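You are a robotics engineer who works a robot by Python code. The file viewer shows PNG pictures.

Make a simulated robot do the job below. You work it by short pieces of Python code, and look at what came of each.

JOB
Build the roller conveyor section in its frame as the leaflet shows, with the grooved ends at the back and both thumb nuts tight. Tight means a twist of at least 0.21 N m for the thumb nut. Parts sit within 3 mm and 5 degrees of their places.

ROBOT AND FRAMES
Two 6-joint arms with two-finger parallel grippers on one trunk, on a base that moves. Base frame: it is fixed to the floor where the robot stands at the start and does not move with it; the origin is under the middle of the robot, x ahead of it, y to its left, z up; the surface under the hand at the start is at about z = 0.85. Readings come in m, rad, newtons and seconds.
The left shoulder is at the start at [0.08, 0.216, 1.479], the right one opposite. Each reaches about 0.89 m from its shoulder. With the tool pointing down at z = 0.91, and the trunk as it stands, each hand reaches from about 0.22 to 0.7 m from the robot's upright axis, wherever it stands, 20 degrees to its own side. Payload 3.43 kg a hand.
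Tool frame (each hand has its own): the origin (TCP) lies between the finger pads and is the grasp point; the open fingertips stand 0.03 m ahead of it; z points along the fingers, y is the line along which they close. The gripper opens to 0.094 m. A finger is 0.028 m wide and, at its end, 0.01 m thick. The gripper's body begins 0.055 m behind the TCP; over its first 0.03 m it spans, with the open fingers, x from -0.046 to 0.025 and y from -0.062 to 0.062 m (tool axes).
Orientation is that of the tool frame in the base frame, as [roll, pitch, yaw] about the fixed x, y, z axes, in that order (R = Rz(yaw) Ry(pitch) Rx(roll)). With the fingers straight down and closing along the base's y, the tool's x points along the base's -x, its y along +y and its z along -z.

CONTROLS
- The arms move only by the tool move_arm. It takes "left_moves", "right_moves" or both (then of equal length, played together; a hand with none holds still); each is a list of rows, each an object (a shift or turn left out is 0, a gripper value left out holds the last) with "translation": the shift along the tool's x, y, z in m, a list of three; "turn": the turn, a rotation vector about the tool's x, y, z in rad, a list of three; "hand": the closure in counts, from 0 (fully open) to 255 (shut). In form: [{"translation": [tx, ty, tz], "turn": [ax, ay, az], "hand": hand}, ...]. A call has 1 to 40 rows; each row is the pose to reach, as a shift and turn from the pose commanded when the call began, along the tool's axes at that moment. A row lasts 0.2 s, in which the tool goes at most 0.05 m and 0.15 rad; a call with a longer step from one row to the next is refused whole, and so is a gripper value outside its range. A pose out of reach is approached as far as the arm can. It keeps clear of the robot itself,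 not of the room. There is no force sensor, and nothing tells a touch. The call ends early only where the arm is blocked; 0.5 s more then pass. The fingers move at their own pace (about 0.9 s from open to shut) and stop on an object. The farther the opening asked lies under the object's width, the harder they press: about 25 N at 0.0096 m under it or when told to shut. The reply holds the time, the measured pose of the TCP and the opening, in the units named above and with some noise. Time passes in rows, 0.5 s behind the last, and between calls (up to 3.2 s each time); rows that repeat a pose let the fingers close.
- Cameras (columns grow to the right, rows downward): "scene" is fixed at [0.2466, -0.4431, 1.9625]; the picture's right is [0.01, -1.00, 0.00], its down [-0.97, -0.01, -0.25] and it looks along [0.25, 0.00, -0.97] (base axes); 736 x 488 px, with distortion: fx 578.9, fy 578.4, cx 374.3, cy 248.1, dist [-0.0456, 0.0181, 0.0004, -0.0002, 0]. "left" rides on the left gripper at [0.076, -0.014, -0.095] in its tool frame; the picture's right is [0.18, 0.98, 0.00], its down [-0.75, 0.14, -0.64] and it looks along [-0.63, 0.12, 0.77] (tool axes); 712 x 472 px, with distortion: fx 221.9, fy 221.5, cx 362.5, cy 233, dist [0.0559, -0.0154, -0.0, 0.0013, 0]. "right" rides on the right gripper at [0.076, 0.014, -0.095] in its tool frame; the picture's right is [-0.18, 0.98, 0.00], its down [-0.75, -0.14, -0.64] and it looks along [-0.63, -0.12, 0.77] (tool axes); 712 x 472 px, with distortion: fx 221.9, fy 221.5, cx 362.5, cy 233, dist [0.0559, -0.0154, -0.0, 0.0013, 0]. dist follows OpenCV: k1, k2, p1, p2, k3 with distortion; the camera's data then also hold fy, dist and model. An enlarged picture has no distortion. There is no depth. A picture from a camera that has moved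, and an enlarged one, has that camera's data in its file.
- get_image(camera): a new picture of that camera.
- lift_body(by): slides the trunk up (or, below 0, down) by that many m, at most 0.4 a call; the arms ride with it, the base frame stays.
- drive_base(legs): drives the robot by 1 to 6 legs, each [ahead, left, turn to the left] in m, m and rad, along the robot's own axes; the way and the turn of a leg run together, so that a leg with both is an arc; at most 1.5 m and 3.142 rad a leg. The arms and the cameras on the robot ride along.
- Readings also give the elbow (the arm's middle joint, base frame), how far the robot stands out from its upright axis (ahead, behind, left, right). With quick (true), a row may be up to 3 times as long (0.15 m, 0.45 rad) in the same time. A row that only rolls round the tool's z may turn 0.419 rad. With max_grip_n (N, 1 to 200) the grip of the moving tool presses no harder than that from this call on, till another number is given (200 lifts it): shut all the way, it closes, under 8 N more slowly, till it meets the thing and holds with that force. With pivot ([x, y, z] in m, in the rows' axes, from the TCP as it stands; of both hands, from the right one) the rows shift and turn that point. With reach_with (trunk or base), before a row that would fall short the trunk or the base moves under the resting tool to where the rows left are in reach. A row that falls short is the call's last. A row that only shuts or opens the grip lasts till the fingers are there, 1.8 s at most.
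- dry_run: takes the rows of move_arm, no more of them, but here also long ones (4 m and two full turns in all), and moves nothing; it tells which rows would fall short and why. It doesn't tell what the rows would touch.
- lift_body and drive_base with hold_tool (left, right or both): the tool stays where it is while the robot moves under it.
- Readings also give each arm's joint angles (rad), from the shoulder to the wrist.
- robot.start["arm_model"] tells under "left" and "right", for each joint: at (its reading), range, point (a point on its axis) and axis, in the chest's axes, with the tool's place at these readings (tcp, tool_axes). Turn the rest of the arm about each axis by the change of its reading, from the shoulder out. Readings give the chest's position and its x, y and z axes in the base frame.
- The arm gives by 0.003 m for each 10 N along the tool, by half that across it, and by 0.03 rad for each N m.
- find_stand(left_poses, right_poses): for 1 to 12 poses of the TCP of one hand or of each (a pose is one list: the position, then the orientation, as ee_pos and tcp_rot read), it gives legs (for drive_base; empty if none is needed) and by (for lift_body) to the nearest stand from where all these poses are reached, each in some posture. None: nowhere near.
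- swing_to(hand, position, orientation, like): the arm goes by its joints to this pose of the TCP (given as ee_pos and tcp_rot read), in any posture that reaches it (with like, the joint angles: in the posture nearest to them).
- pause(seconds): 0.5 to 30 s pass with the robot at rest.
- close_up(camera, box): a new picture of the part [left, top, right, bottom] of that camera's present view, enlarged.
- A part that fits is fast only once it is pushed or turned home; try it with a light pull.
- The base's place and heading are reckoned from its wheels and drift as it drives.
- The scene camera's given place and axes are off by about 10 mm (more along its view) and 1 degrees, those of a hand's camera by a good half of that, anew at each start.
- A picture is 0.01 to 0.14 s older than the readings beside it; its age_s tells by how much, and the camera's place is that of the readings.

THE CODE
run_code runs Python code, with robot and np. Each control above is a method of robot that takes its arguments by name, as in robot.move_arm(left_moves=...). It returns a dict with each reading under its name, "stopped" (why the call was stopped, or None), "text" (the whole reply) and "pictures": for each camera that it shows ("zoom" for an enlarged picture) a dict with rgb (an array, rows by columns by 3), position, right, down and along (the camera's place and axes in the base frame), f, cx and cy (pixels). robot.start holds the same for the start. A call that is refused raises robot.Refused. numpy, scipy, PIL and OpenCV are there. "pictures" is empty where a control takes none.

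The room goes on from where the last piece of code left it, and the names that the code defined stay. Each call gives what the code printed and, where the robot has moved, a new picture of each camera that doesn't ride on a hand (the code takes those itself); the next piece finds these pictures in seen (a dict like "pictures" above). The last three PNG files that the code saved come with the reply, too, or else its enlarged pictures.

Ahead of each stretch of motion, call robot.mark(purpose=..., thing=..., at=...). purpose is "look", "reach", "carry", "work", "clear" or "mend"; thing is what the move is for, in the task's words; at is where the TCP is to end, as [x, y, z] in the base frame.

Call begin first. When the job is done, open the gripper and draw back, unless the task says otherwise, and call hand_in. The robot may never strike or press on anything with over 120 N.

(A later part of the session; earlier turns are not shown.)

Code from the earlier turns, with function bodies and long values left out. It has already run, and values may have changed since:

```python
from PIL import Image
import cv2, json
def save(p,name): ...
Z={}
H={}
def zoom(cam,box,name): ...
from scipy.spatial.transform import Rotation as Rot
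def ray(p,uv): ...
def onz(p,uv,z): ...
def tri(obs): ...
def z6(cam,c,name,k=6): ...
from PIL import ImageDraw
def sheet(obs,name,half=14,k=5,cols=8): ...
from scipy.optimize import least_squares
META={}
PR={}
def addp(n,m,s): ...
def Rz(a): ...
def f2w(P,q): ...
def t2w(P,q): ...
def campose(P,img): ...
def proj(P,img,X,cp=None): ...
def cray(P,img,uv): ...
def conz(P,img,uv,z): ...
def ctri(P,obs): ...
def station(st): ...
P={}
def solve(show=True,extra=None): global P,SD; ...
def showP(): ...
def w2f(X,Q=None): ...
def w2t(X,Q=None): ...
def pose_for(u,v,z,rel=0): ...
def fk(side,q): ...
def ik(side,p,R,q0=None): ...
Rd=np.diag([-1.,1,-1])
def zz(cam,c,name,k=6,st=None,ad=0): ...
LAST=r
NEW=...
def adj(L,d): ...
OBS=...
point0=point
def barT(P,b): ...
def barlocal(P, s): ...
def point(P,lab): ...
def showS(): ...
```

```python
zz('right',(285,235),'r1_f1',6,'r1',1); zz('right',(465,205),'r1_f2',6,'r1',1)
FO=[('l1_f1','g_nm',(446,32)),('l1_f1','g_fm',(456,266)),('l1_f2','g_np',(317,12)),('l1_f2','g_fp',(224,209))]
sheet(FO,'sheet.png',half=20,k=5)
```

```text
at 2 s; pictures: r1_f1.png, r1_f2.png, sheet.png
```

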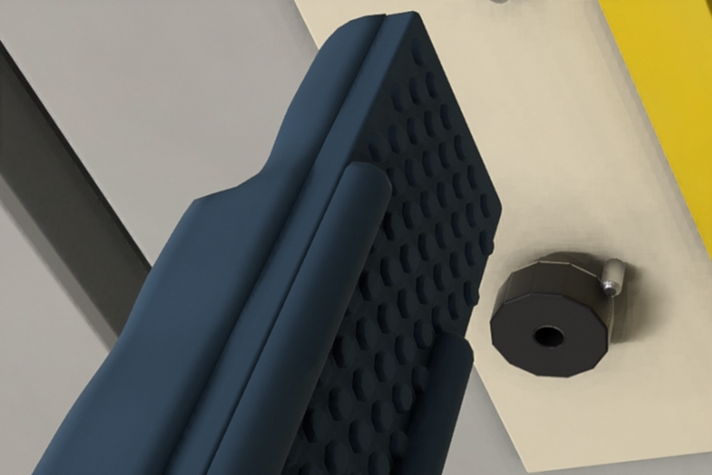

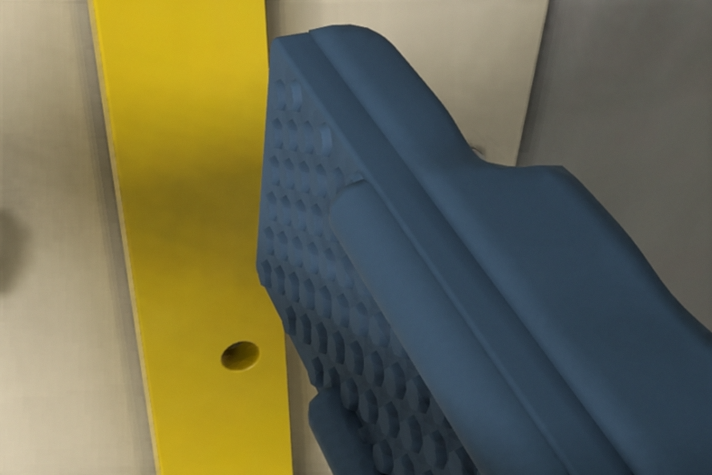

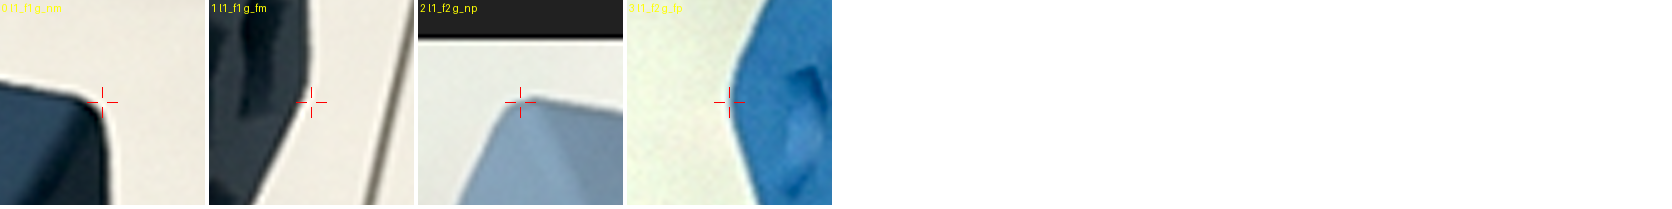

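```python
def orth(R): U,_,Vt=np.linalg.svd(R); return U@Vt
MOUNT={'left':(np.array([0.076,-0.014,-0.095]),orth(np.array([[0.1839,0.983,0.0004],[-0.7535,0.1413,-0.6421],[-0.6312,0.1178,0.7666]]).T)),
       'right':(np.array([0.076,0.014,-0.095]),orth(np.array([[-0.1839,0.983,-0.0004],[-0.7535,-0.1413,-0.6421],[-0.6312,-0.1178,0.7666]]).T))}
def mount(Q,cam):
    o,R=MOUNT[cam]
    return o+R@np.array([Q[f'{cam}_p{i}'] for i in range(3)]),R@Rot.from_rotvec([Q[f'{cam}_r{i}'] for i in range(3)]).as_matrix()
def toolpose(Q,img):
    o,R=campose(Q,img); mo,mR=mount(Q,META[img][0]); Rt=R@mR.T; return o-Rt@mo,Rt
FO=[('l1_f1','nm',(445.5,32),0.0942),('l1_f1','fm',(455.5,266),0.0942),('l1_f2','np',(316.5,11),0.0942),('l1_f2','fp',(223.5,209),0.0942),
    ('r1_f1','nm',(418,10.5),0.0939),('r1_f1','fm',(502.5,208),0.0939),('r1_f2','np',(270.5,38),0.0939),('r1_f2','fp',(256,268),0.0939)]
addp('gw',0.011,0.005); addp('gd',0.0005,0.0007); addp('gz',0.0295,0.0007)
def fing_res(Q):
    r=[]
    for img,l,uv,gap in FO:
        X=np.array([Q['gw']*(1 if l[0]=='n' else -1),(gap/2+Q['gd'])*(1 if l[1]=='p' else -1),Q['gz']])
        r.append((proj(Q,img,X,mount(Q,META[img][0]))-uv)/1.5)
    return np.concatenate(r)
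def station(st):
    for i in range(3): addp(f'{st}_p{i}',0,0.0005); addp(f'{st}_r{i}',0,0.001)
for s in ['l0','l1','r0','r1']: station(s)
solve(False,fing_res); showP(); showS(); print(fing_res(P)*1.5)
```

```text
rms px 0.628598279509712
   ('s_FR', 'FR_o', (513, 326)) [-0.1032  2.0517]
scene_p0=-2.8(1.5), scene_r0=-9.1(1.4), scene_p1=0.2(1.7), scene_r1=-6.7(1.2), scene_p2=3.3(1.8), scene_r2=8.2(1.1), left_p0=2.0(0.2), left_r0=-3.6(1.6), left_p1=-2.1(0.5), left_r1=-2.3(1.2), left_p2=-0.6(1.7), left_r2=-2.6(1.0), right_p0=-5.6(0.3), right_r0=4.7(1.3), right_p1=-1.1(0.5), right_r1=-5.0(1.5), right_p2=-0.4(1.7), right_r2=-6.0(1.1), fx=543.8(1.0), fy=-447.3(0.5), fz=910.0(1.7), fa=-356.0(1.2), L=149.6(0.2), vi=101.9(0.2), vs=112.8(0.2), vo=129.7(0.2), pu=134.8(0.2), pv=121.3(0.2), ph=12.0(0.2), sh=17.9(0.3), H=52.0(0.2), tx=659.9(1.2), ty=-107.1(0.8), tz=879.0(1.7), ta=-356.4(1.2), tL=149.7(0.3), tvi=102.0(0.2), tvs=112.8(0.2), tvo=118.7(0.2), dr0=-2.4(0.7), dr1=-2.9(0.7), dr2=-4.5(1.0), bL=149.5(0.3), bo=8.8(0.1), bi=18.4(0.1), bt=7.5(0.1), bh=134.8(0.2), gw=13.7(0.2), gd=0.7(0.6), gz=29.5(0.7)
l0 [ 0.1455 -0.089   0.2726 -0.4652  0.029   0.0608]
l1 [-0.116  -0.1583  0.9068  0.3001 -0.3567 -0.1665]
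r0 [-0.1821  0.0381 -0.0903 -0.3087  0.3615  0.1059]
r1 [ 0.1529  0.2035 -1.3225 -0.0304 -0.1798  0.3616]
[ 0.5266  1.3436  0.2562 -1.5405 -0.7383 -0.0215  0.2452 -0.7486 -1.0803 -0.7894  0.0495  0.1576  0.7459 -0.4804 -0.1335  2.2358]
at 2 s; pictures: none, as the robot has not moved
```

```python
addp('L',0.15,0.0001); addp('pu',0.135,0.0001); solve(False,fing_res)
def raydist(o,d,A,a):
    n=np.cross(d,a); return (o-A)@n/np.linalg.norm(n)
ed=[('l_T1',(175.5,135)),('l_T1',(140,474)),('l_T1',(315,210)),('l_T1',(266,474)),('l1_T1',(384,48)),('l1_T1',(410,1)),('l1_T1',(551,92)),('l1_T1',(610,1)),('s_TB',(452,346)),('s_TB',(390,485)),('s_TB',(536,382)),('s_TB',(486,485)),('s_TF',(465,270)),('s_TF',(556,305)),('s_TF',(580,1)),('s_TF',(687,1))]
def f(x):
    A=t2w(P,(x[0],0,x[1])); a=t2w(P,(x[0]+x[3],1,x[1]))-A; a/=np.linalg.norm(a)
    return [abs(raydist(*cray(P,i,uv),A,a))-x[2] for i,uv in ed]
s=least_squares(f,[0.112,-0.005,0.016,0]); print(s.x*1000,s.fun*1000)
def overlay(img,curves,name,k=1,pts=()):
    a=np.ascontiguousarray(np.asarray(Z[img]['rgb']).astype(np.uint8)); 
    if k!=1: a=cv2.resize(a,None,fx=k,fy=k,interpolation=cv2.INTER_CUBIC)
    cp=campose(P,img)
    for c in curves:
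        c=np.array(c)
        if (((c-cp[0])@cp[1])[:,2]<0.01).any(): continue
        uv=(proj(P,img,c,cp)+0.5)*k-0.5
        if np.abs(uv).max()>2e4: continue
        cv2.polylines(a,[np.round(uv*16).astype(np.int32)],False,(0,255,0),1,cv2.LINE_AA,4)
    Image.fromarray(a).save(name)
def circ(C,ax,r,n=48):
    ax=np.array(ax,float)/np.linalg.norm(ax); e1=np.cross(ax,[0.3,0.2,0.9] if abs(ax[2])<0.7 else [1,0,0]); e1/=np.linalg.norm(e1); e2=np.cross(ax,e1)
    t=np.linspace(0,2*np.pi,n+1); return C+r*(np.outer(np.cos(t),e1)+np.outer(np.sin(t),e2))
def roller_curves(C,a,R=0.016,hb=0.100,ha=0.112,ra=0.004):
    return [circ(C+a*s*h,a,r) for s in(1,-1) for h,r in[(hb,R),(hb,ra),(ha,ra)]]
av=t2w(P,(0,1,0))-t2w(P,(0,0,0))
cs=[]
for k in range(5): cs+=roller_curves(t2w(P,(0.056*(k-2),0,s.x[1])),av)
overlay('l_T1',cs,'o1.png',1.5); overlay('l1_T1',cs,'o2.png',1.5); overlay('l_T2',cs,'o3.png',1.5)
# slot floor and width from the inner face of the back rail
def onplane(img,uv,X0,n):
    o,d=cray(P,img,uv); return o+d*((X0-o)@n)/(d@n)
fv=f2w(P,(0,1,0))-f2w(P,(0,0,0)); fu=f2w(P,(1,0,0))-f2w(P,(0,0,0))
for img,uv in [('l1_BM',(359,157)),('l1_BM',(404,167)),('l1_BM',(62,94)),('l1_BM',(109,104)),('l1_BR',(335,166)),('l1_BR',(386,177)),('l1_BL',(132,109)),('l1_BL',(173,117)),('l1_BL',(407,170)),('l1_BL',(447,177))]:
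    print(w2f(onplane(img,uv,f2w(P,(0,P['vi'],0)),fv))*1000)
```

```text
rms px 0.6308732514830421
   ('s_FR', 'FR_o', (513, 326)) [-0.0421  2.0505]
[112.37    -3.6894  15.6648  -5.4341] [ 0.5535  0.0912  0.23    0.6671 -0.1644  0.0651  0.2362  0.0354 -1.0295 -0.5769  0.3145 -1.5067 -0.0949  0.1755  0.5488  0.4549]
[  4.3341 102.1012  -9.7831]
[ -4.4286 102.1012  -9.3729]
[ 60.373  102.1012 -10.041 ]
[ 51.6825 102.1012  -9.9769]
[116.6285 102.1012  -9.7239]
[107.8308 102.1012  -9.5439]
[-51.9487 102.1012  -9.6354]
[-60.2953 102.1012 -10.1759]
[-108.2073  102.1012   -7.1388]
[-116.9568  102.1012   -8.3393]
at 2 s; pictures: o1.png, o2.png, o3.png
```

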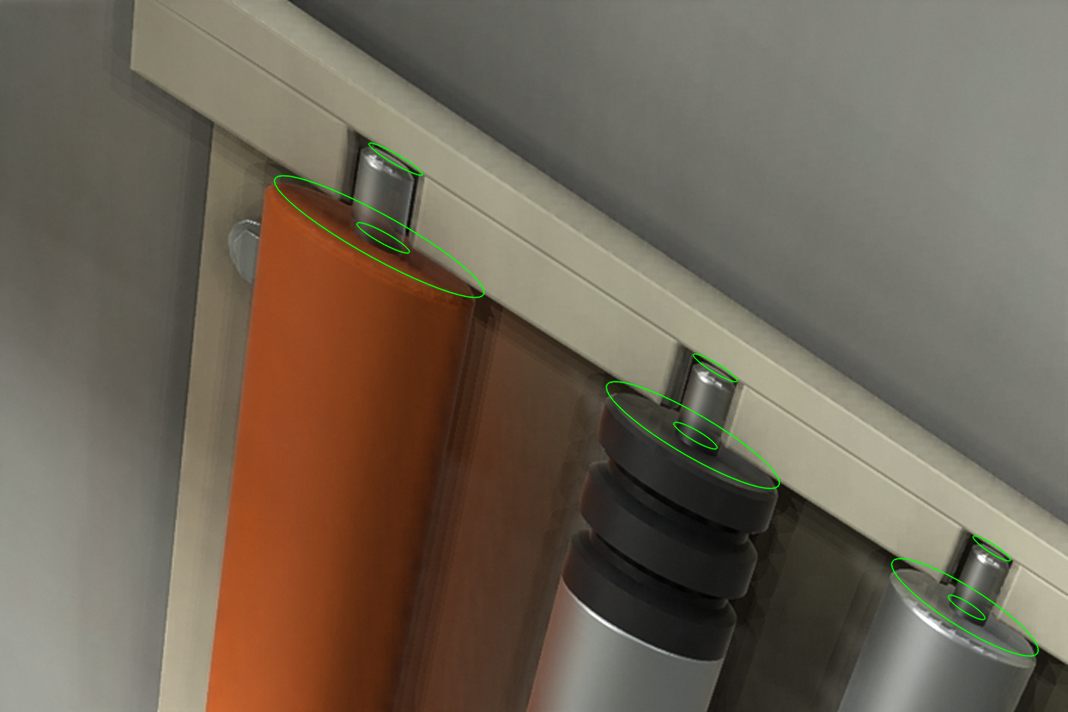

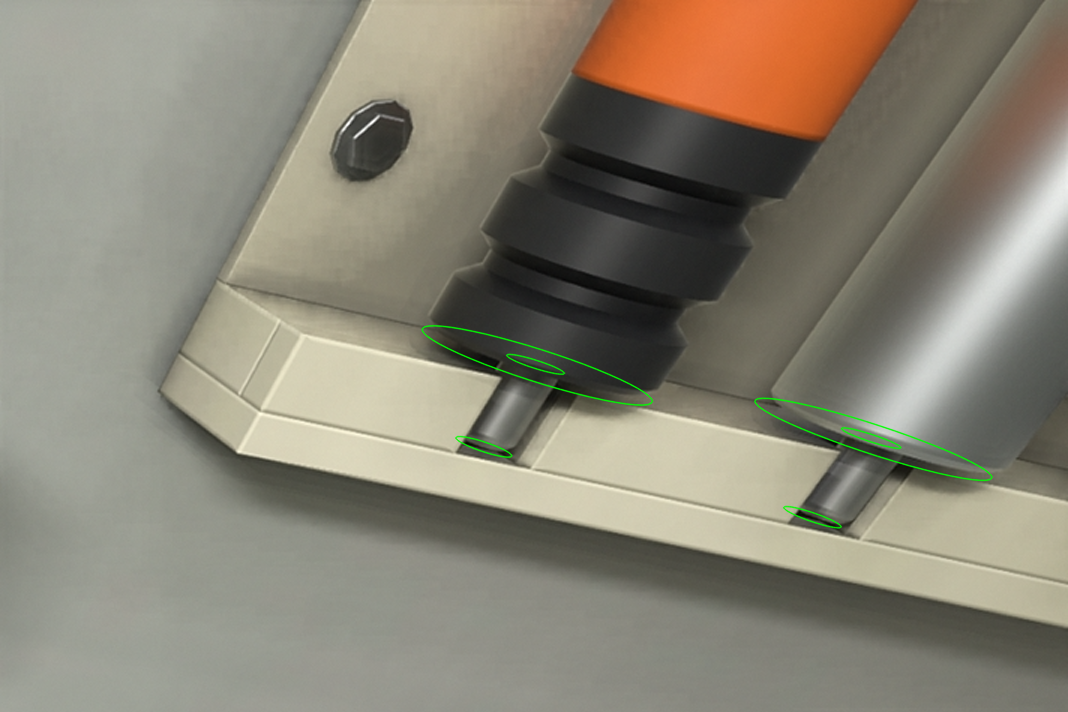

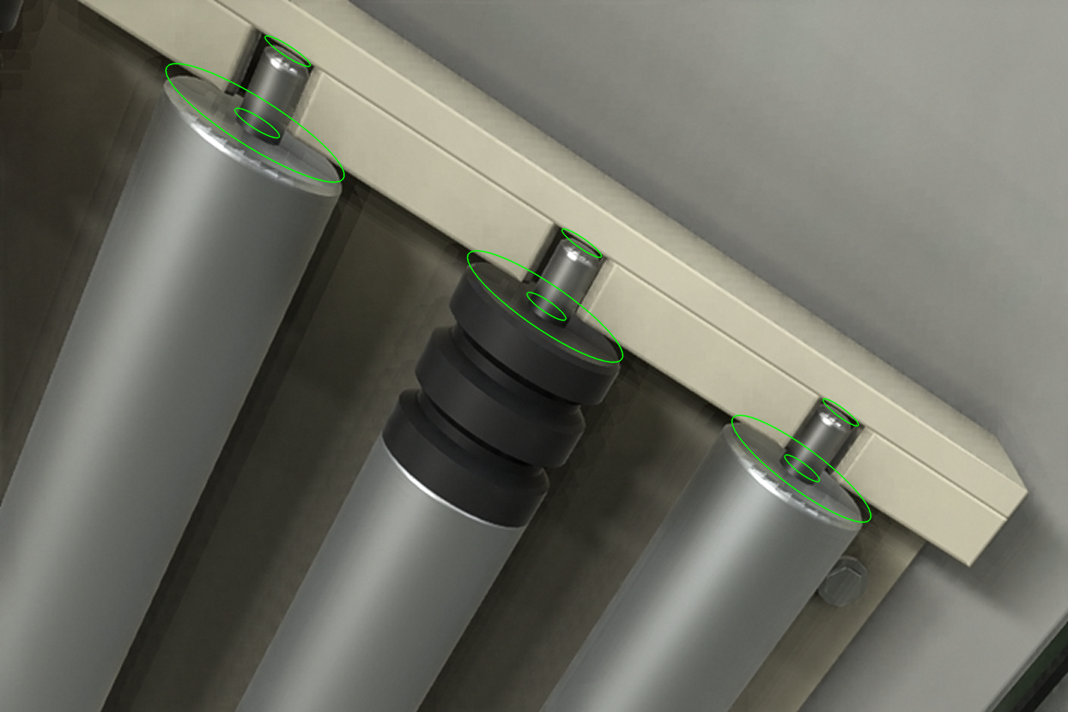

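```python
from scipy.spatial.transform import Slerp
C={'left':toolpose(P,'l1_BR'),'right':toolpose(P,'r1_mid')}
HAND={'left':0,'right':0}
def cnt(gap): return int(round(255*(1-gap/0.0942)))
def Rtool(yaw): return Rz(yaw)@Rd      # yaw 0: camera towards the robot's start, fingers close along y
def plan(side,wps,acc=0.016,wmax=0.14,wacc=0.06):
    """wps: dicts p, R (or turn: signed yaw change), v (m per row on the way to it), r (corner radius), hand"""
    p0,R0=C[side]; pts=[np.array(p0)]+[np.array(w['p'],float) for w in wps]
    D=[pts[0]];S=[0.0]
    n=len(wps)
    for i in range(1,n+1):
        a,b=pts[i-1],pts[i]; L=np.linalg.norm(b-a)
        r=wps[i-1].get('r',0) if i<n else 0
        if r>0:
            c=pts[i+1]; L2=np.linalg.norm(c-b); r1=min(r,wps[i-1].get('rin',r),L*0.95 if i==1 else L*0.5); r2=min(wps[i-1].get('rout',r),L2*(0.95 if i==n-1 else 0.5))
            e=b+(a-b)/L*r1; g=b+(c-b)/L2*r2; se,sg=i-r1/L,i+r2/L2
        else: e=b; se=i
        q,s0=D[-1],S[-1]
        for t in np.linspace(0,1,81)[1:]: D.append(q+(e-q)*t); S.append(s0+(se-s0)*t)
        if r>0:
            for t in np.linspace(0,1,41)[1:]:
                D.append((1-t)**2*e+2*t*(1-t)*b+t*t*g); S.append((1-t)**2*se+2*t*(1-t)*i+t*t*sg)
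    D=np.array(D);S=np.array(S)
    Rs=[R0];rv=[];hs=[HAND[side]]
    for w in wps:
        Rp=Rs[-1]; t=w.get('turn',0.0); Rt=Rz(t)@Rp; Rn=w.get('R',Rt)
        rv.append((t,Rot.from_matrix(Rt.T@Rn).as_rotvec())); Rs.append(Rn); hs.append(w.get('hand',hs[-1]))
    def Rat(s):
        i=min(int(s),n-1); f=s-i; return Rz(rv[i][0]*f)@Rs[i]@Rot.from_rotvec(rv[i][1]*f).as_matrix()
    RR=Rot.from_matrix(np.array([Rat(s) for s in S]))
    dl=np.linalg.norm(np.diff(D,axis=0),axis=1); da=(RR[:-1].inv()*RR[1:]).magnitude()
    k=acc/wacc; ds=np.maximum(np.hypot(dl,da*k),1e-9)
    vm=np.array([wps[min(int(s),n-1)].get('v',0.046) for s in (S[:-1]+S[1:])/2])
    lim=np.minimum(vm*ds/np.maximum(dl,1e-12),wmax*ds/np.maximum(da,1e-12)); lim=np.minimum(lim,1.0)
    v=np.r_[0,np.minimum(lim[:-1],lim[1:]),0]
    for i in range(1,len(v)): v[i]=min(v[i],np.sqrt(v[i-1]**2+2*acc*ds[i-1]))
    for i in range(len(v)-2,-1,-1): v[i]=min(v[i],np.sqrt(v[i+1]**2+2*acc*ds[i]))
    T=np.r_[0,np.cumsum(ds/np.maximum((v[:-1]+v[1:])/2,1e-9))]
    N=max(1,int(np.ceil(T[-1]))); out=[]
    for t in np.linspace(0,T[-1],N+1)[1:]:
        s=np.interp(t,T,S); p=np.array([np.interp(t,T,D[:,j]) for j in range(3)])
        out.append((p,Rat(s),hs[min(int(s-1e-9),n-1)+1]))
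    return out
def rows_of(side,path):
    p0,R0=C[side]
    return [dict(translation=[float(x) for x in R0.T@(p-p0)],turn=[float(x) for x in Rot.from_matrix(R0.T@R).as_rotvec()],hand=int(h)) for p,R,h in path]
LOG=[]
def reading(r,side): return np.array(r[side+'_ee_pos']),Rot.from_euler('xyz',r[side+'_tcp_rot']).as_matrix()
def go(paths,**kw):
    global LAST
    n=max(len(p) for p in paths.values())
    paths={s:list(p)+[p[-1]]*(n-len(p)) for s,p in paths.items()}
    r=robot.move_arm(**{s+'_moves':rows_of(s,p) for s,p in paths.items()},**kw); LAST=r
    for s,p in paths.items():
        C[s]=(np.array(p[-1][0]),p[-1][1]); HAND[s]=p[-1][2]
        X,R=reading(r,s); LOG.append((s,C[s],r))
        print(s,'rows',n,'t',r['time_s'],'stopped',r['stopped'],'pos',X,'err mm',(X-C[s][0])*1000,'rot mrad',Rot.from_matrix(R@C[s][1].T).as_rotvec()*1000,'gap',r[s+'_finger_gap'],'q',r[s+'_joint angles'],'chest z',r['chest position'][2])
    if r['stopped']: print(r['text'])
    return r
def mark(purpose,thing,at): robot.mark(purpose=purpose,thing=thing,at=[float(x) for x in at])
UP=np.array([0,0,1.0])
G=t2w(P,(0.112,0,-0.004+0.020))
path=plan('left',[dict(p=G+UP*0.13+(C['left'][0]-G)*[0.12,0.12,0],r=0.12,hand=cnt(0.046),R=Rtool(P['ta'])),dict(p=G+UP*0.055,R=Rtool(P['ta']))])
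print(len(path)); print(np.array([w2f(p[0]) for p in path]))
print(robot.dry_run(left_moves=rows_of('left',path))['text'])
```

```text
10
[[-0.0353  0.1149  0.1877]
 [-0.053   0.1045  0.1808]
 [-0.0826  0.0872  0.1693]
 [-0.1183  0.0662  0.1553]
 [-0.1536  0.0455  0.14  ]
 [-0.187   0.0259  0.1199]
 [-0.2169  0.0084  0.0934]
 [-0.2368 -0.0033  0.0658]
 [-0.2456 -0.0085  0.0468]
 [-0.248  -0.0099  0.04  ]]
left hand would fall short: row 3, 4, 5 (row 3: joint 5 at its end (1 is at the shoulder); short by 0.025 m and 0.0 rad; another posture of the arm reaches the last pose; with reach_with the robot looks for a place from which the rows are in reach)
at 2 s; pictures: scene
```

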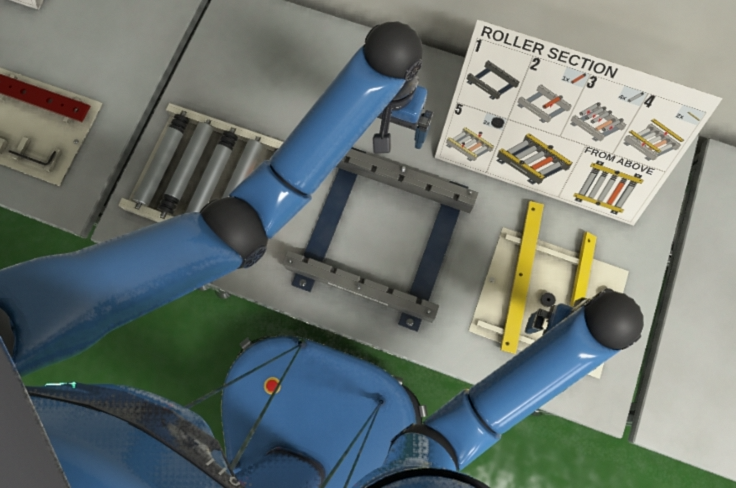

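```python
mid=f2w(P,(-0.15,0.045,0.092))
path=plan('left',[dict(p=mid,r=0.1,hand=cnt(0.046),R=Rtool(P['ta'])),dict(p=G+UP*0.055)])
print(np.array([w2f(p[0]) for p in path]))
t=robot.dry_run(left_moves=rows_of('left',path))['text']; print(t)
if 'fall short' not in t or 'no row' in t:
    mark('reach','orange roller',G)
    r=go({'left':path})
    p=robot.get_image(camera='left')['pictures']['left']; H['left2']=p; save(p,'left2.png')
```

```text
[[-0.0343  0.1154  0.186 ]
 [-0.0488  0.1066  0.1742]
 [-0.073   0.0918  0.1545]
 [-0.1033  0.0735  0.1306]
 [-0.1344  0.055   0.1079]
 [-0.1664  0.0364  0.0866]
 [-0.1991  0.0176  0.0667]
 [-0.2261  0.0024  0.0516]
 [-0.2426 -0.0068  0.0429]
 [-0.248  -0.0099  0.04  ]]
every row is in reach
left rows 10 t 4.7 stopped None pos [ 0.6218 -0.2137  0.9501] err mm [ 0.2136 -2.381   1.2124] rot mrad [-1.4934  0.5535  2.737 ] gap 0.046 q [-0.04, 0.049, 0.0, 1.754, 0.002, -1.803, 0.04] chest z 1.4783
at 5 s; pictures: scene, left2.png
```

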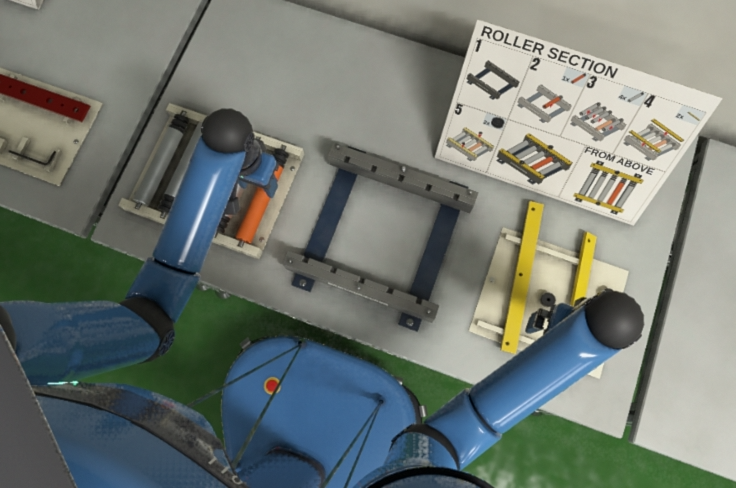

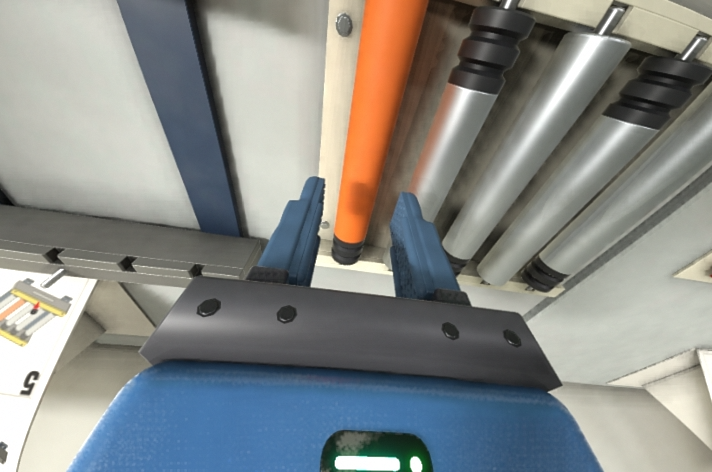

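```python
def fullproj(cam,pic,X):
    Z['_tmp']=pic; META['_tmp']=(cam,'none',1)
    o,R=campose(P,'_tmp'); q=(X-o)@R
    if q[2]<0.01: return None
    x,y=q[0]/q[2],q[1]/q[2]; r2=x*x+y*y
    if r2>4.2: return None
    k=pic['dist']; s=1+k[0]*r2+k[1]*r2*r2
    return np.array([pic['f']*x*s+pic['cx'],pic['fy']*y*s+pic['cy']])
def sheet2(obs,name,half=24,k=4,cols=6):
    n=len(obs); rows=(n+cols-1)//cols; s=(2*half+1)*k
    im=Image.new('RGB',(min(n,cols)*(s+4),rows*(s+4)),'white'); d=ImageDraw.Draw(im)
    for i,(img,lab,uv) in enumerate(obs):
        a=np.asarray(Z[img]['rgb']).astype(np.float32)
        M=np.array([[1/k,0,uv[0]-(s-1)/2/k],[0,1/k,uv[1]-(s-1)/2/k]])
        c=cv2.warpAffine(a,M,(s,s),flags=cv2.INTER_CUBIC|cv2.WARP_INVERSE_MAP)
        lo,hi=np.percentile(c,0.5),np.percentile(c,99.8); c=np.clip((c-lo)/(hi-lo+1e-6),0,1)**0.8*255
        x,y=(i%cols)*(s+4),(i//cols)*(s+4)
        im.paste(Image.fromarray(c.astype(np.uint8)),(x,y)); m=(s-1)/2
        for dx,dy in [(1,0),(-1,0),(0,1),(0,-1)]: d.line([x+m+dx*4,y+m+dy*4,x+m+dx*12,y+m+dy*12],fill='red')
        d.text((x+2,y+2),f'{i} {lab}',fill='magenta')
    im.save(name); return s+4,(s-1)/2,k,cols
def look(cam,st,labels,half=24,k=4,name='sheet.png'):
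    global CAND,SH
    pic=robot.get_image(camera=cam)['pictures'][cam]; H[st]=pic; CAND=[]
    if cam!='scene' and f'{st}_p0' not in PR:
        station(st)
        for kk in 'pr':
            for i in range(3): P[f'{st}_{kk}{i}']=0.0
    W,Hh=(736,488) if cam=='scene' else (712,472)
    for l in labels:
        X=point(P,l); uv=fullproj(cam,pic,X)
        if uv is None or not(3<uv[0]<W-3 and 3<uv[1]<Hh-3): continue
        if cam!='scene' and uv[1]>300 and 130<uv[0]<590: continue
        n=f'{st}_{l}'; r=robot.close_up(camera=cam,box=box6(cam,uv)); Z[n]=r['pictures']['zoom']; META[n]=(cam,st,1)
        CAND.append((n,l,tuple(proj(P,n,X))))
    SH=sheet2(CAND,name,half,k)
    if cam!='scene':
        X,R=toolpose(P,CAND[0][0]); print('camera-reading tool minus commanded',(X-C[cam][0])*1000,Rot.from_matrix(R@C[cam][1].T).as_rotvec()*1000)
def box6(cam,c,k=6):
    W,Hh=(736,488) if cam=='scene' else (712,472); w,h=W/k/2,Hh/k/2
    x=min(max(c[0],w),W-w); y=min(max(c[1],h),Hh-h)
    return [int(round(x-w)),int(round(y-h)),int(round(x+w)),int(round(y+h))]
def picks(d):
    """d: index -> place of the feature in the sheet's pixels"""
    s,m,k,cols=SH
    for i,(x,y) in d.items():
        n,l,uv=CAND[i]; OBS.append((n,l,(uv[0]+(x-(i%cols)*s-m)/k,uv[1]+(y-(i//cols)*s-m)/k)))
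def report(cam,st):
    X,R=toolpose(P,[n for n in META if META[n][1]==st][-1])
    e=X-C[cam][0]; er=Rot.from_matrix(R@C[cam][1].T).as_rotvec()
    print('tool in frame',w2f(X)*1000,'in tray',w2t(X)*1000,'\n minus commanded',e*1000,er*1000,'station',np.array([P[f'{st}_{k}{i}'] for k in 'pr' for i in range(3)])*1000)
    return X,R
for l,ob in dict(Xt1=[('s_TB',(591,381)),('l1_T1',(253,98))],Xt2=[('s_TF',(619,287)),('l_T1',(166,166))]).items():
    X,e=ctri(P,ob); print(l,w2t(X),e)
    for kk,m in zip('xyz',X): addp(l+kk,m,0.05); P[l+kk]=m
FL=['BL_i','BL_s','BL_o','BL_ib','BL_pin','B_stud','BR_i','BR_s','BR_o','BR_ib','BR_pin','FL_i','FL_s','FL_o','FL_ib','FL_pin','F_stud','FR_i','FR_s','FR_o','FR_ib','FR_pin']
TL=['tBR_i','tBR_s','tBR_o','tBL_i','tBL_s','tBL_o','tFR_i','tFR_s','tFR_o','tFL_i','tFL_s','tFL_o','Xt1','Xt2']
look('left','l2',FL+TL)
zz('left',(620,45),'l2_a',4,'l2',1); zz('left',(355,220),'l2_b',4,'l2',1)
```

```text
Xt1 [ 0.1408  0.0799 -0.0215] [0.0004 0.0004]
Xt2 [ 0.141  -0.0805 -0.0232] [0.0002 0.0002]
camera-reading tool minus commanded [ 1.3072 -2.3965  0.789 ] [-0.6766  0.4272  1.8364]
at 5 s; pictures: sheet.png, l2_a.png, l2_b.png
```

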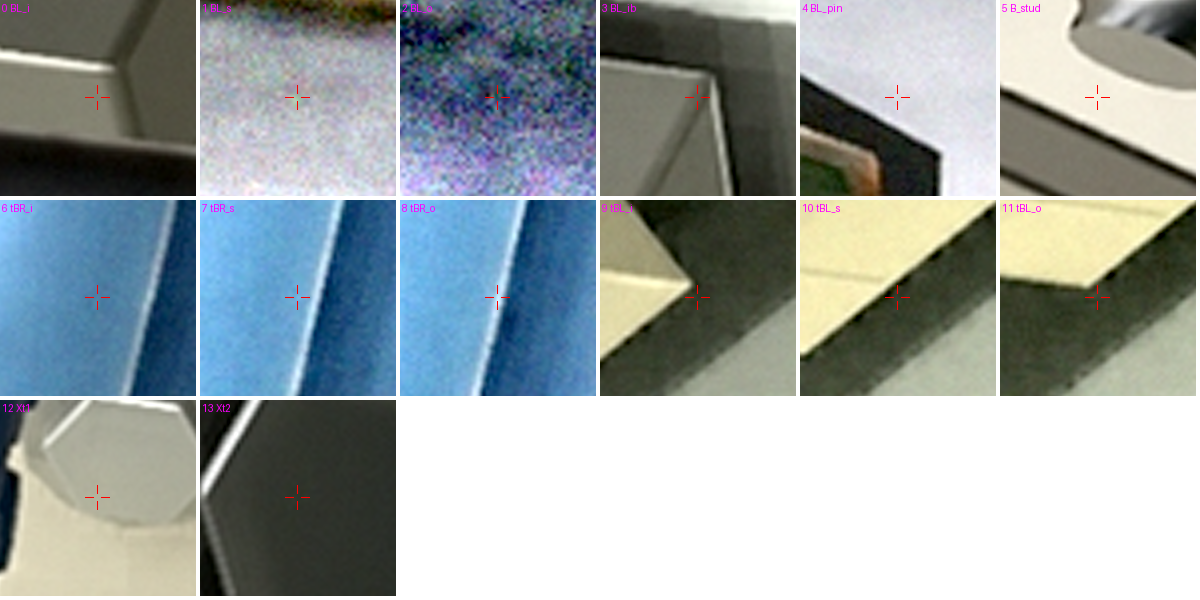

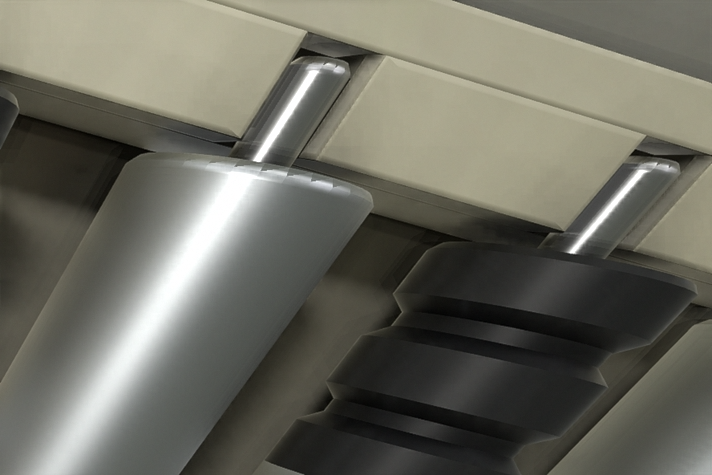

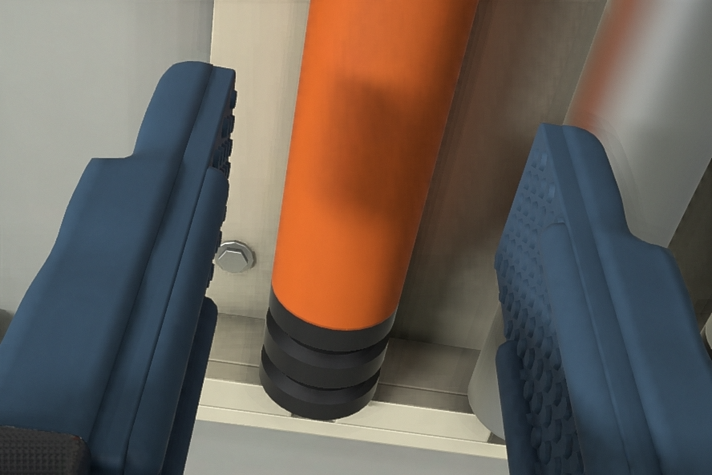

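```python
picks({0:(116,68),3:(714,74),9:(694,285),10:(890,280),11:(1088,288)})
c=[CAND[5],CAND[12],CAND[13],('s_TB','Xt1',(591,381)),('l1_T1','Xt1',(253,98)),('s_TF','Xt2',(619,287))]
CAND=c; SH=sheet2(c,'sheet.png',60,3,3)
```

```text
at 5 s; pictures: sheet.png
```

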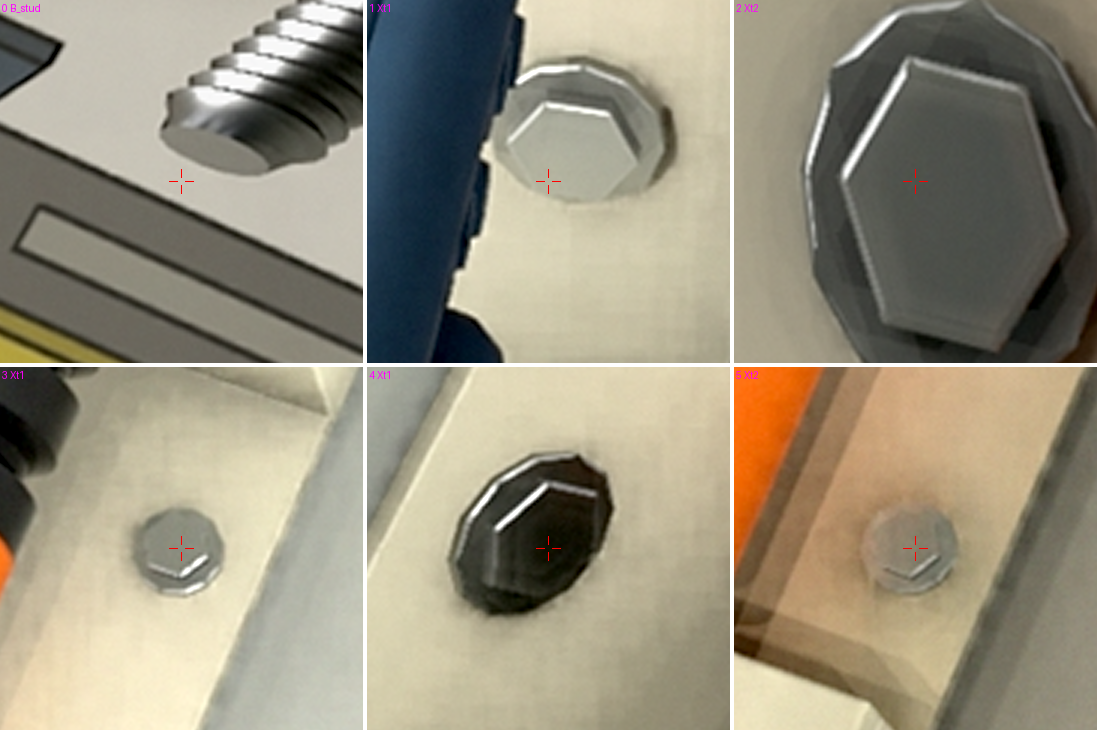

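```python
picks({0:(215,150),1:(571,149),2:(953,204),3:(177,547),4:(546,538),5:(908,548)})
FO+=[('l2_b','np',(540,123),0.046),('l2_b','fp',(494.5,261),0.046),('l2_b','nm',(234.5,68),0.046)]
solve(False,fing_res); showP(); showS(); print(fing_res(P)*1.5)
X,R=report('left','l2')
av=t2w(P,(0,1,0))-t2w(P,(0,0,0)); cs=[]
for k in range(5): cs+=roller_curves(t2w(P,(0.056*(k-2),0,-0.004)),av,0.015,0.099,0.1115,0.004)
overlay('l2_a',cs,'o1.png',1.5); overlay('l2_b',cs,'o2.png',1.5)
```

```text
rms px 0.6215230221513297
   ('s_FR', 'FR_o', (513, 326)) [-0.0202  2.0657]
scene_p0=-2.6(1.4), scene_r0=-9.2(1.4), scene_p1=0.1(1.6), scene_r1=-6.6(1.2), scene_p2=1.6(1.1), scene_r2=8.2(1.0), left_p0=2.1(0.2), left_r0=-4.2(1.4), left_p1=-2.1(0.5), left_r1=-2.5(1.0), left_p2=-1.0(1.0), left_r2=-3.2(0.8), right_p0=-5.6(0.3), right_r0=4.8(1.3), right_p1=-1.0(0.5), right_r1=-5.3(1.4), right_p2=-0.7(0.9), right_r2=-6.3(1.1), fx=543.8(0.5), fy=-447.0(0.3), fz=909.5(1.0), fa=-355.9(0.9), L=149.9(0.1), vi=102.1(0.1), vs=113.0(0.1), vo=129.9(0.1), pu=135.1(0.1), pv=121.5(0.1), ph=12.0(0.2), sh=17.9(0.2), H=52.1(0.1), tx=660.0(0.7), ty=-106.1(0.4), tz=878.5(1.0), ta=-356.3(1.0), tL=150.0(0.2), tvi=102.2(0.1), tvs=113.0(0.1), tvo=119.0(0.1), dr0=-2.5(0.6), dr1=-2.2(0.5), dr2=-4.4(0.9), bL=149.8(0.2), bo=8.9(0.1), bi=18.5(0.1), bt=7.5(0.1), bh=135.1(0.2), gw=13.8(0.1), gd=0.8(0.3), gz=29.5(0.7)
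l0 [0.2665 0.1722 0.0644 0.2437 0.1375 0.0322]
l1 [ 0.0646  0.1386  0.7229  0.6439 -0.4036 -0.3928]
l2 [ 0.0686 -0.0814  0.8466 -0.9679  0.0384  0.2595]
r0 [-0.307  -0.2138 -0.4198 -0.1335  0.45    0.1041]
r1 [-0.0951 -0.0229 -1.631  -0.308  -0.0946  0.37  ]
[ 0.3044  0.8404  0.0478 -1.5053 -0.7911 -0.0291 -0.1477 -0.3572 -1.1553 -0.99    0.1973  0.5167  1.0261 -0.567   0.0796  2.8292  0.3321 -0.5212 -0.2388
 -2.561   0.427   1.9803]
tool in frame [-246.1814   -7.0518   41.0141] in tray [113.838    2.8417  71.9873] 
 minus commanded [ 1.3765 -2.4762  1.638 ] [-1.6445  0.4664  2.0957] station [ 0.0686 -0.0814  0.8466 -0.9679  0.0384  0.2595]
at 5 s; pictures: o1.png, o2.png
```

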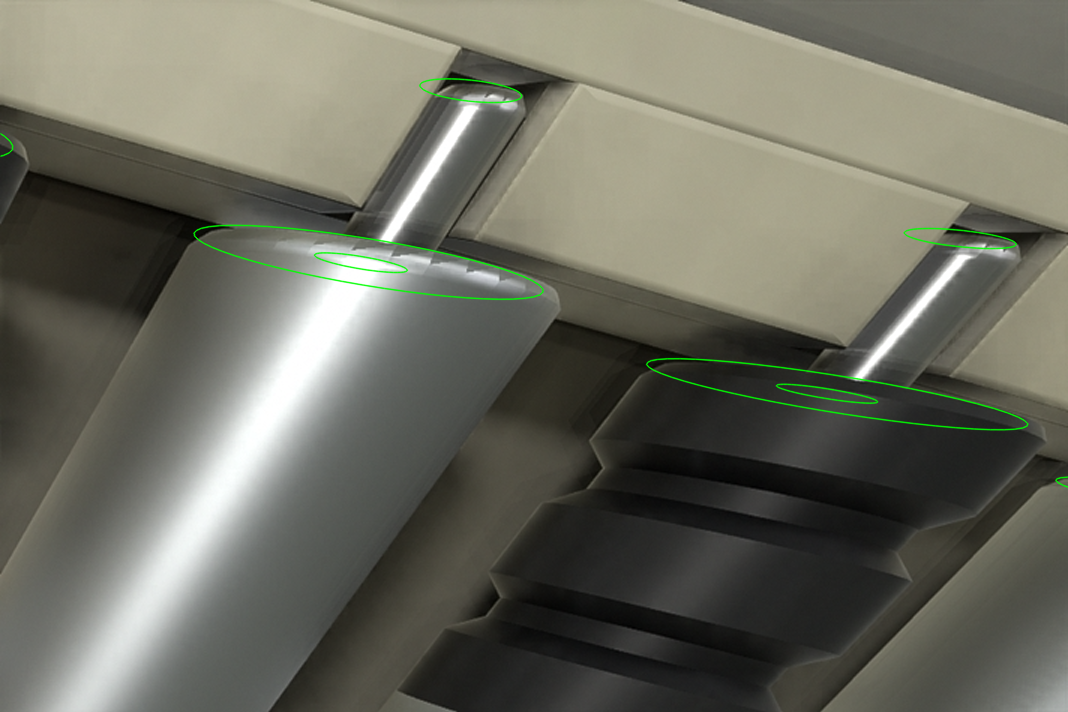

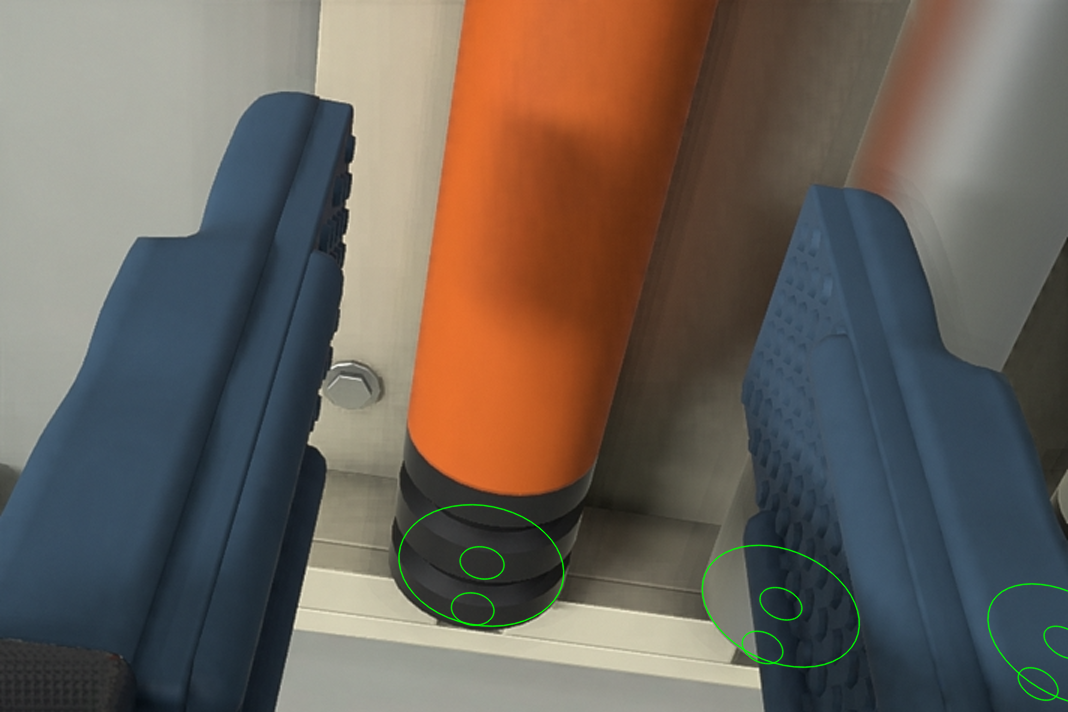

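```python
C['left']=toolpose(P,'l2_b')
G=t2w(P,(0.112,0,-0.004+0.020))
path=plan('left',[dict(p=G+UP*0.028,R=Rtool(P['ta']),r=0.01),dict(p=G,v=0.015)])
path+=[(G,path[-1][1],255)]
mark('reach','orange roller',G)
r=go({'left':path})
p=robot.get_image(camera='left')['pictures']['left']; save(p,'left3.png')
station('l3')
for kk in 'pr':
    for i in range(3): P[f'l3_{kk}{i}']=0.0
zz('left',(360,140),'l3_a',1.6,'l3',1)
X,R=report('left','l3')
```

```text
left rows 6 t 6.9 stopped None pos [ 0.6206 -0.2109  0.894 ] err mm [-0.3408  0.1814 -0.5382] rot mrad [-3.3675  1.252   0.7084] gap 0.0312 q [-0.035, 0.035, 0.0, 1.592, 0.003, -1.625, 0.033] chest z 1.4783
tool in frame [-246.5833  -10.3899  -17.225 ] in tray [113.4373  -0.4966  13.7482] 
 minus commanded [-0.9667 -1.1738 -2.2518] [-2.1098  1.8639  3.079 ] station [0. 0. 0. 0. 0. 0.]
at 7 s; pictures: scene, left3.png, l3_a.png
```

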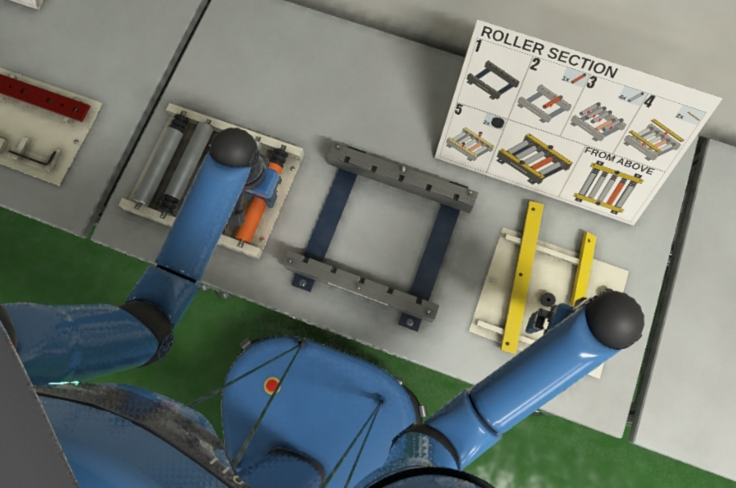

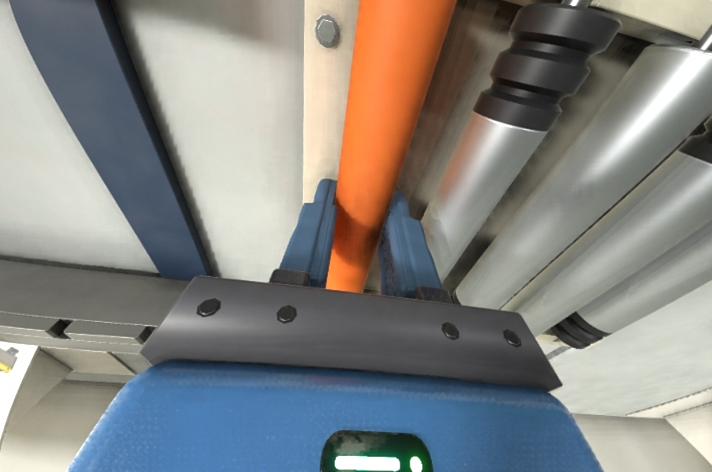

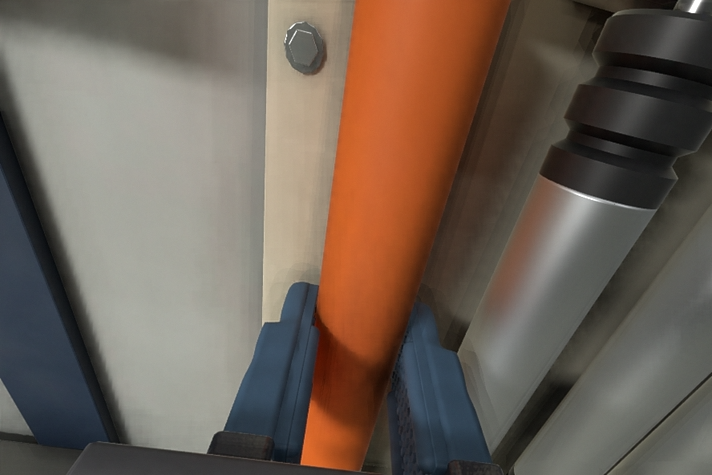

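```python
S4=f2w(P,(0.056,0,-0.006+0.020))
up=G.copy(); up[2]=P['fz']+0.062
path=plan('left',[dict(p=up,r=0.06,rin=0.055,v=0.035),dict(p=S4+UP*0.045,r=0.05,rout=0.02,R=Rtool(P['fa'])),dict(p=S4+UP*0.018,v=0.03)])
print(np.array([w2f(p[0]) for p in path]))
mark('carry','orange roller',S4)
r=go({'left':path})
look('left','l4',FL+TL)
save(H['l4'],'left4.png')
uv=fullproj('scene',robot.start['pictures']['scene'],f2w(P,(0.056,-0.108,0.012))); zz('scene',uv,'s4_F',6,'s0',1)
```

```text
[[-0.248  -0.0099 -0.0077]
 [-0.2477 -0.0099  0.0141]
 [-0.2367 -0.0095  0.0443]
 [-0.2063 -0.0085  0.0601]
 [-0.163  -0.0071  0.0612]
 [-0.1192 -0.0057  0.0607]
 [-0.0754 -0.0043  0.0603]
 [-0.0316 -0.0028  0.0599]
 [ 0.0112 -0.0015  0.0594]
 [ 0.0425 -0.0004  0.0545]
 [ 0.056  -0.      0.0393]
 [ 0.056  -0.      0.032 ]]
left rows 12 t 9.8 stopped None pos [ 0.5246 -0.4989  0.9389] err mm [ 0.3185  0.5966 -2.6115] rot mrad [-1.4929  0.5547  0.3108] gap 0.0312 q [-0.698, 0.394, 0.0, 1.25, 0.002, -1.642, 0.696] chest z 1.4783
camera-reading tool minus commanded [-0.2527  0.4002 -3.0693] [0.4858 1.9912 0.2103]
at 10 s; pictures: scene, sheet.png, left4.png, s4_F.png
```

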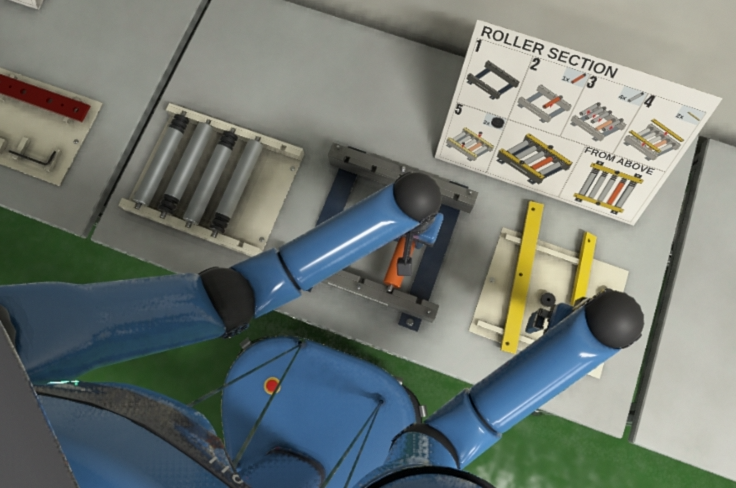

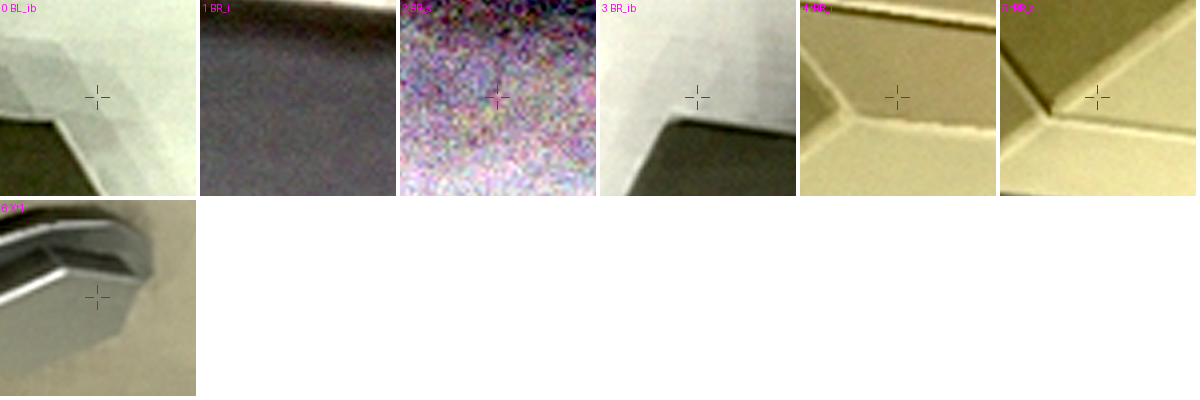

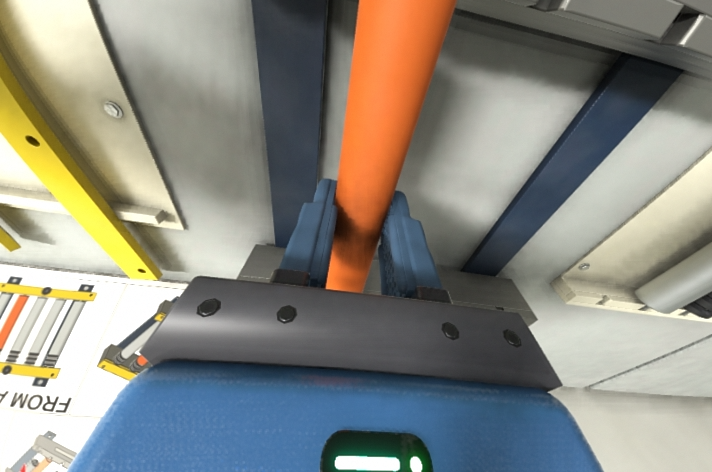

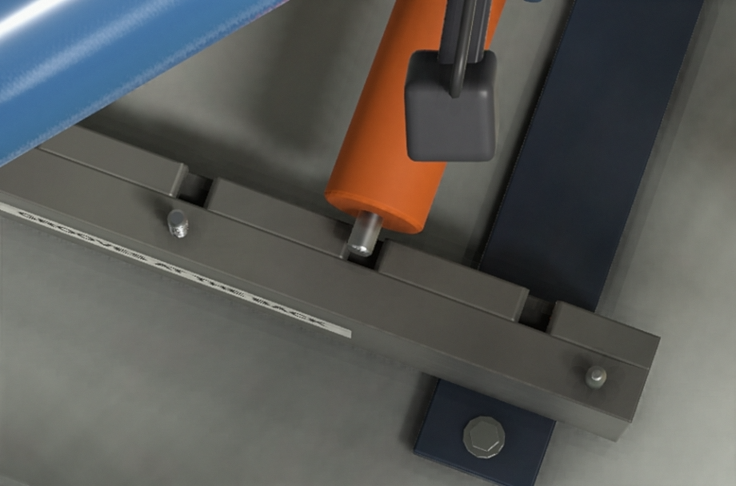

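```python
picks({0:(54,120),3:(672,118),4:(853,117),5:(1050,116)})
solve(False,fing_res); X,R=report('left','l4')
pic=robot.get_image(camera='right')['pictures']['right']; print(pic['position'],H['right1']['position'])
uv=fullproj('right',pic,f2w(P,(0.056,0.105,0.005))); print(uv)
station('r4')
for kk in 'pr':
    for i in range(3): P[f'r4_{kk}{i}']=0.0
zz('right',uv,'r4_B',6,'r4',1)
def frame_curves():
    cs=[]
    for sv in(1,-1):
        for v in('vi','vs','vo'): cs.append([f2w(P,(u,sv*P[v],0)) for u in np.linspace(-0.15,0.15,31)])
        for k in range(5):
            for e in(-0.006,0.006): cs.append([f2w(P,(0.056*(k-2)+e,sv*P[v],0)) for v in('vi','vs')])
        cs.append(circ(f2w(P,(0,sv*P['pv'],P['sh'])),UP,0.002))
        for su in(1,-1): cs.append(circ(f2w(P,(su*P['pu'],sv*P['pv'],P['ph'])),UP,0.0015))
    return cs
def held_roller(X,R,off=(0,0,0.0195)):
    c=X+R@np.array(off); return [circ(c+R[:,0]*s*h,R[:,0],r) for s in(1,-1) for h,r in[(0.098,0.016),(0.099,0.004),(0.1105,0.004),(0.1115,0.003)]]
overlay('s4_F',frame_curves()+held_roller(X,R),'o1.png',2); overlay('r4_B',frame_curves()+held_roller(X,R),'o2.png',1.5)
def crop(name,box,k=1):
    im=Image.open(name).crop(box); im.resize((im.width*k,im.height*k),Image.BICUBIC).save(name)
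crop('o1.png',(560,320,920,580),3)
```

```text
rms px 0.6174245019974582
   ('s_FR', 'FR_o', (513, 326)) [-0.0389  2.0643]
tool in frame [54.6694 -1.7456 28.8212] in tray [414.7032   8.2744  59.7842] 
 minus commanded [-0.9278  1.5443 -3.1906] [0.7498 2.2635 1.0322] station [-0.6775  1.1409 -0.1195  0.2649  0.2721  0.8217]
[ 0.2682 -0.71    1.0943] [ 0.2672 -0.7076  1.097 ]
[649.1892 279.1393]
at 10 s; pictures: r4_B.png, o2.png, o1.png
```

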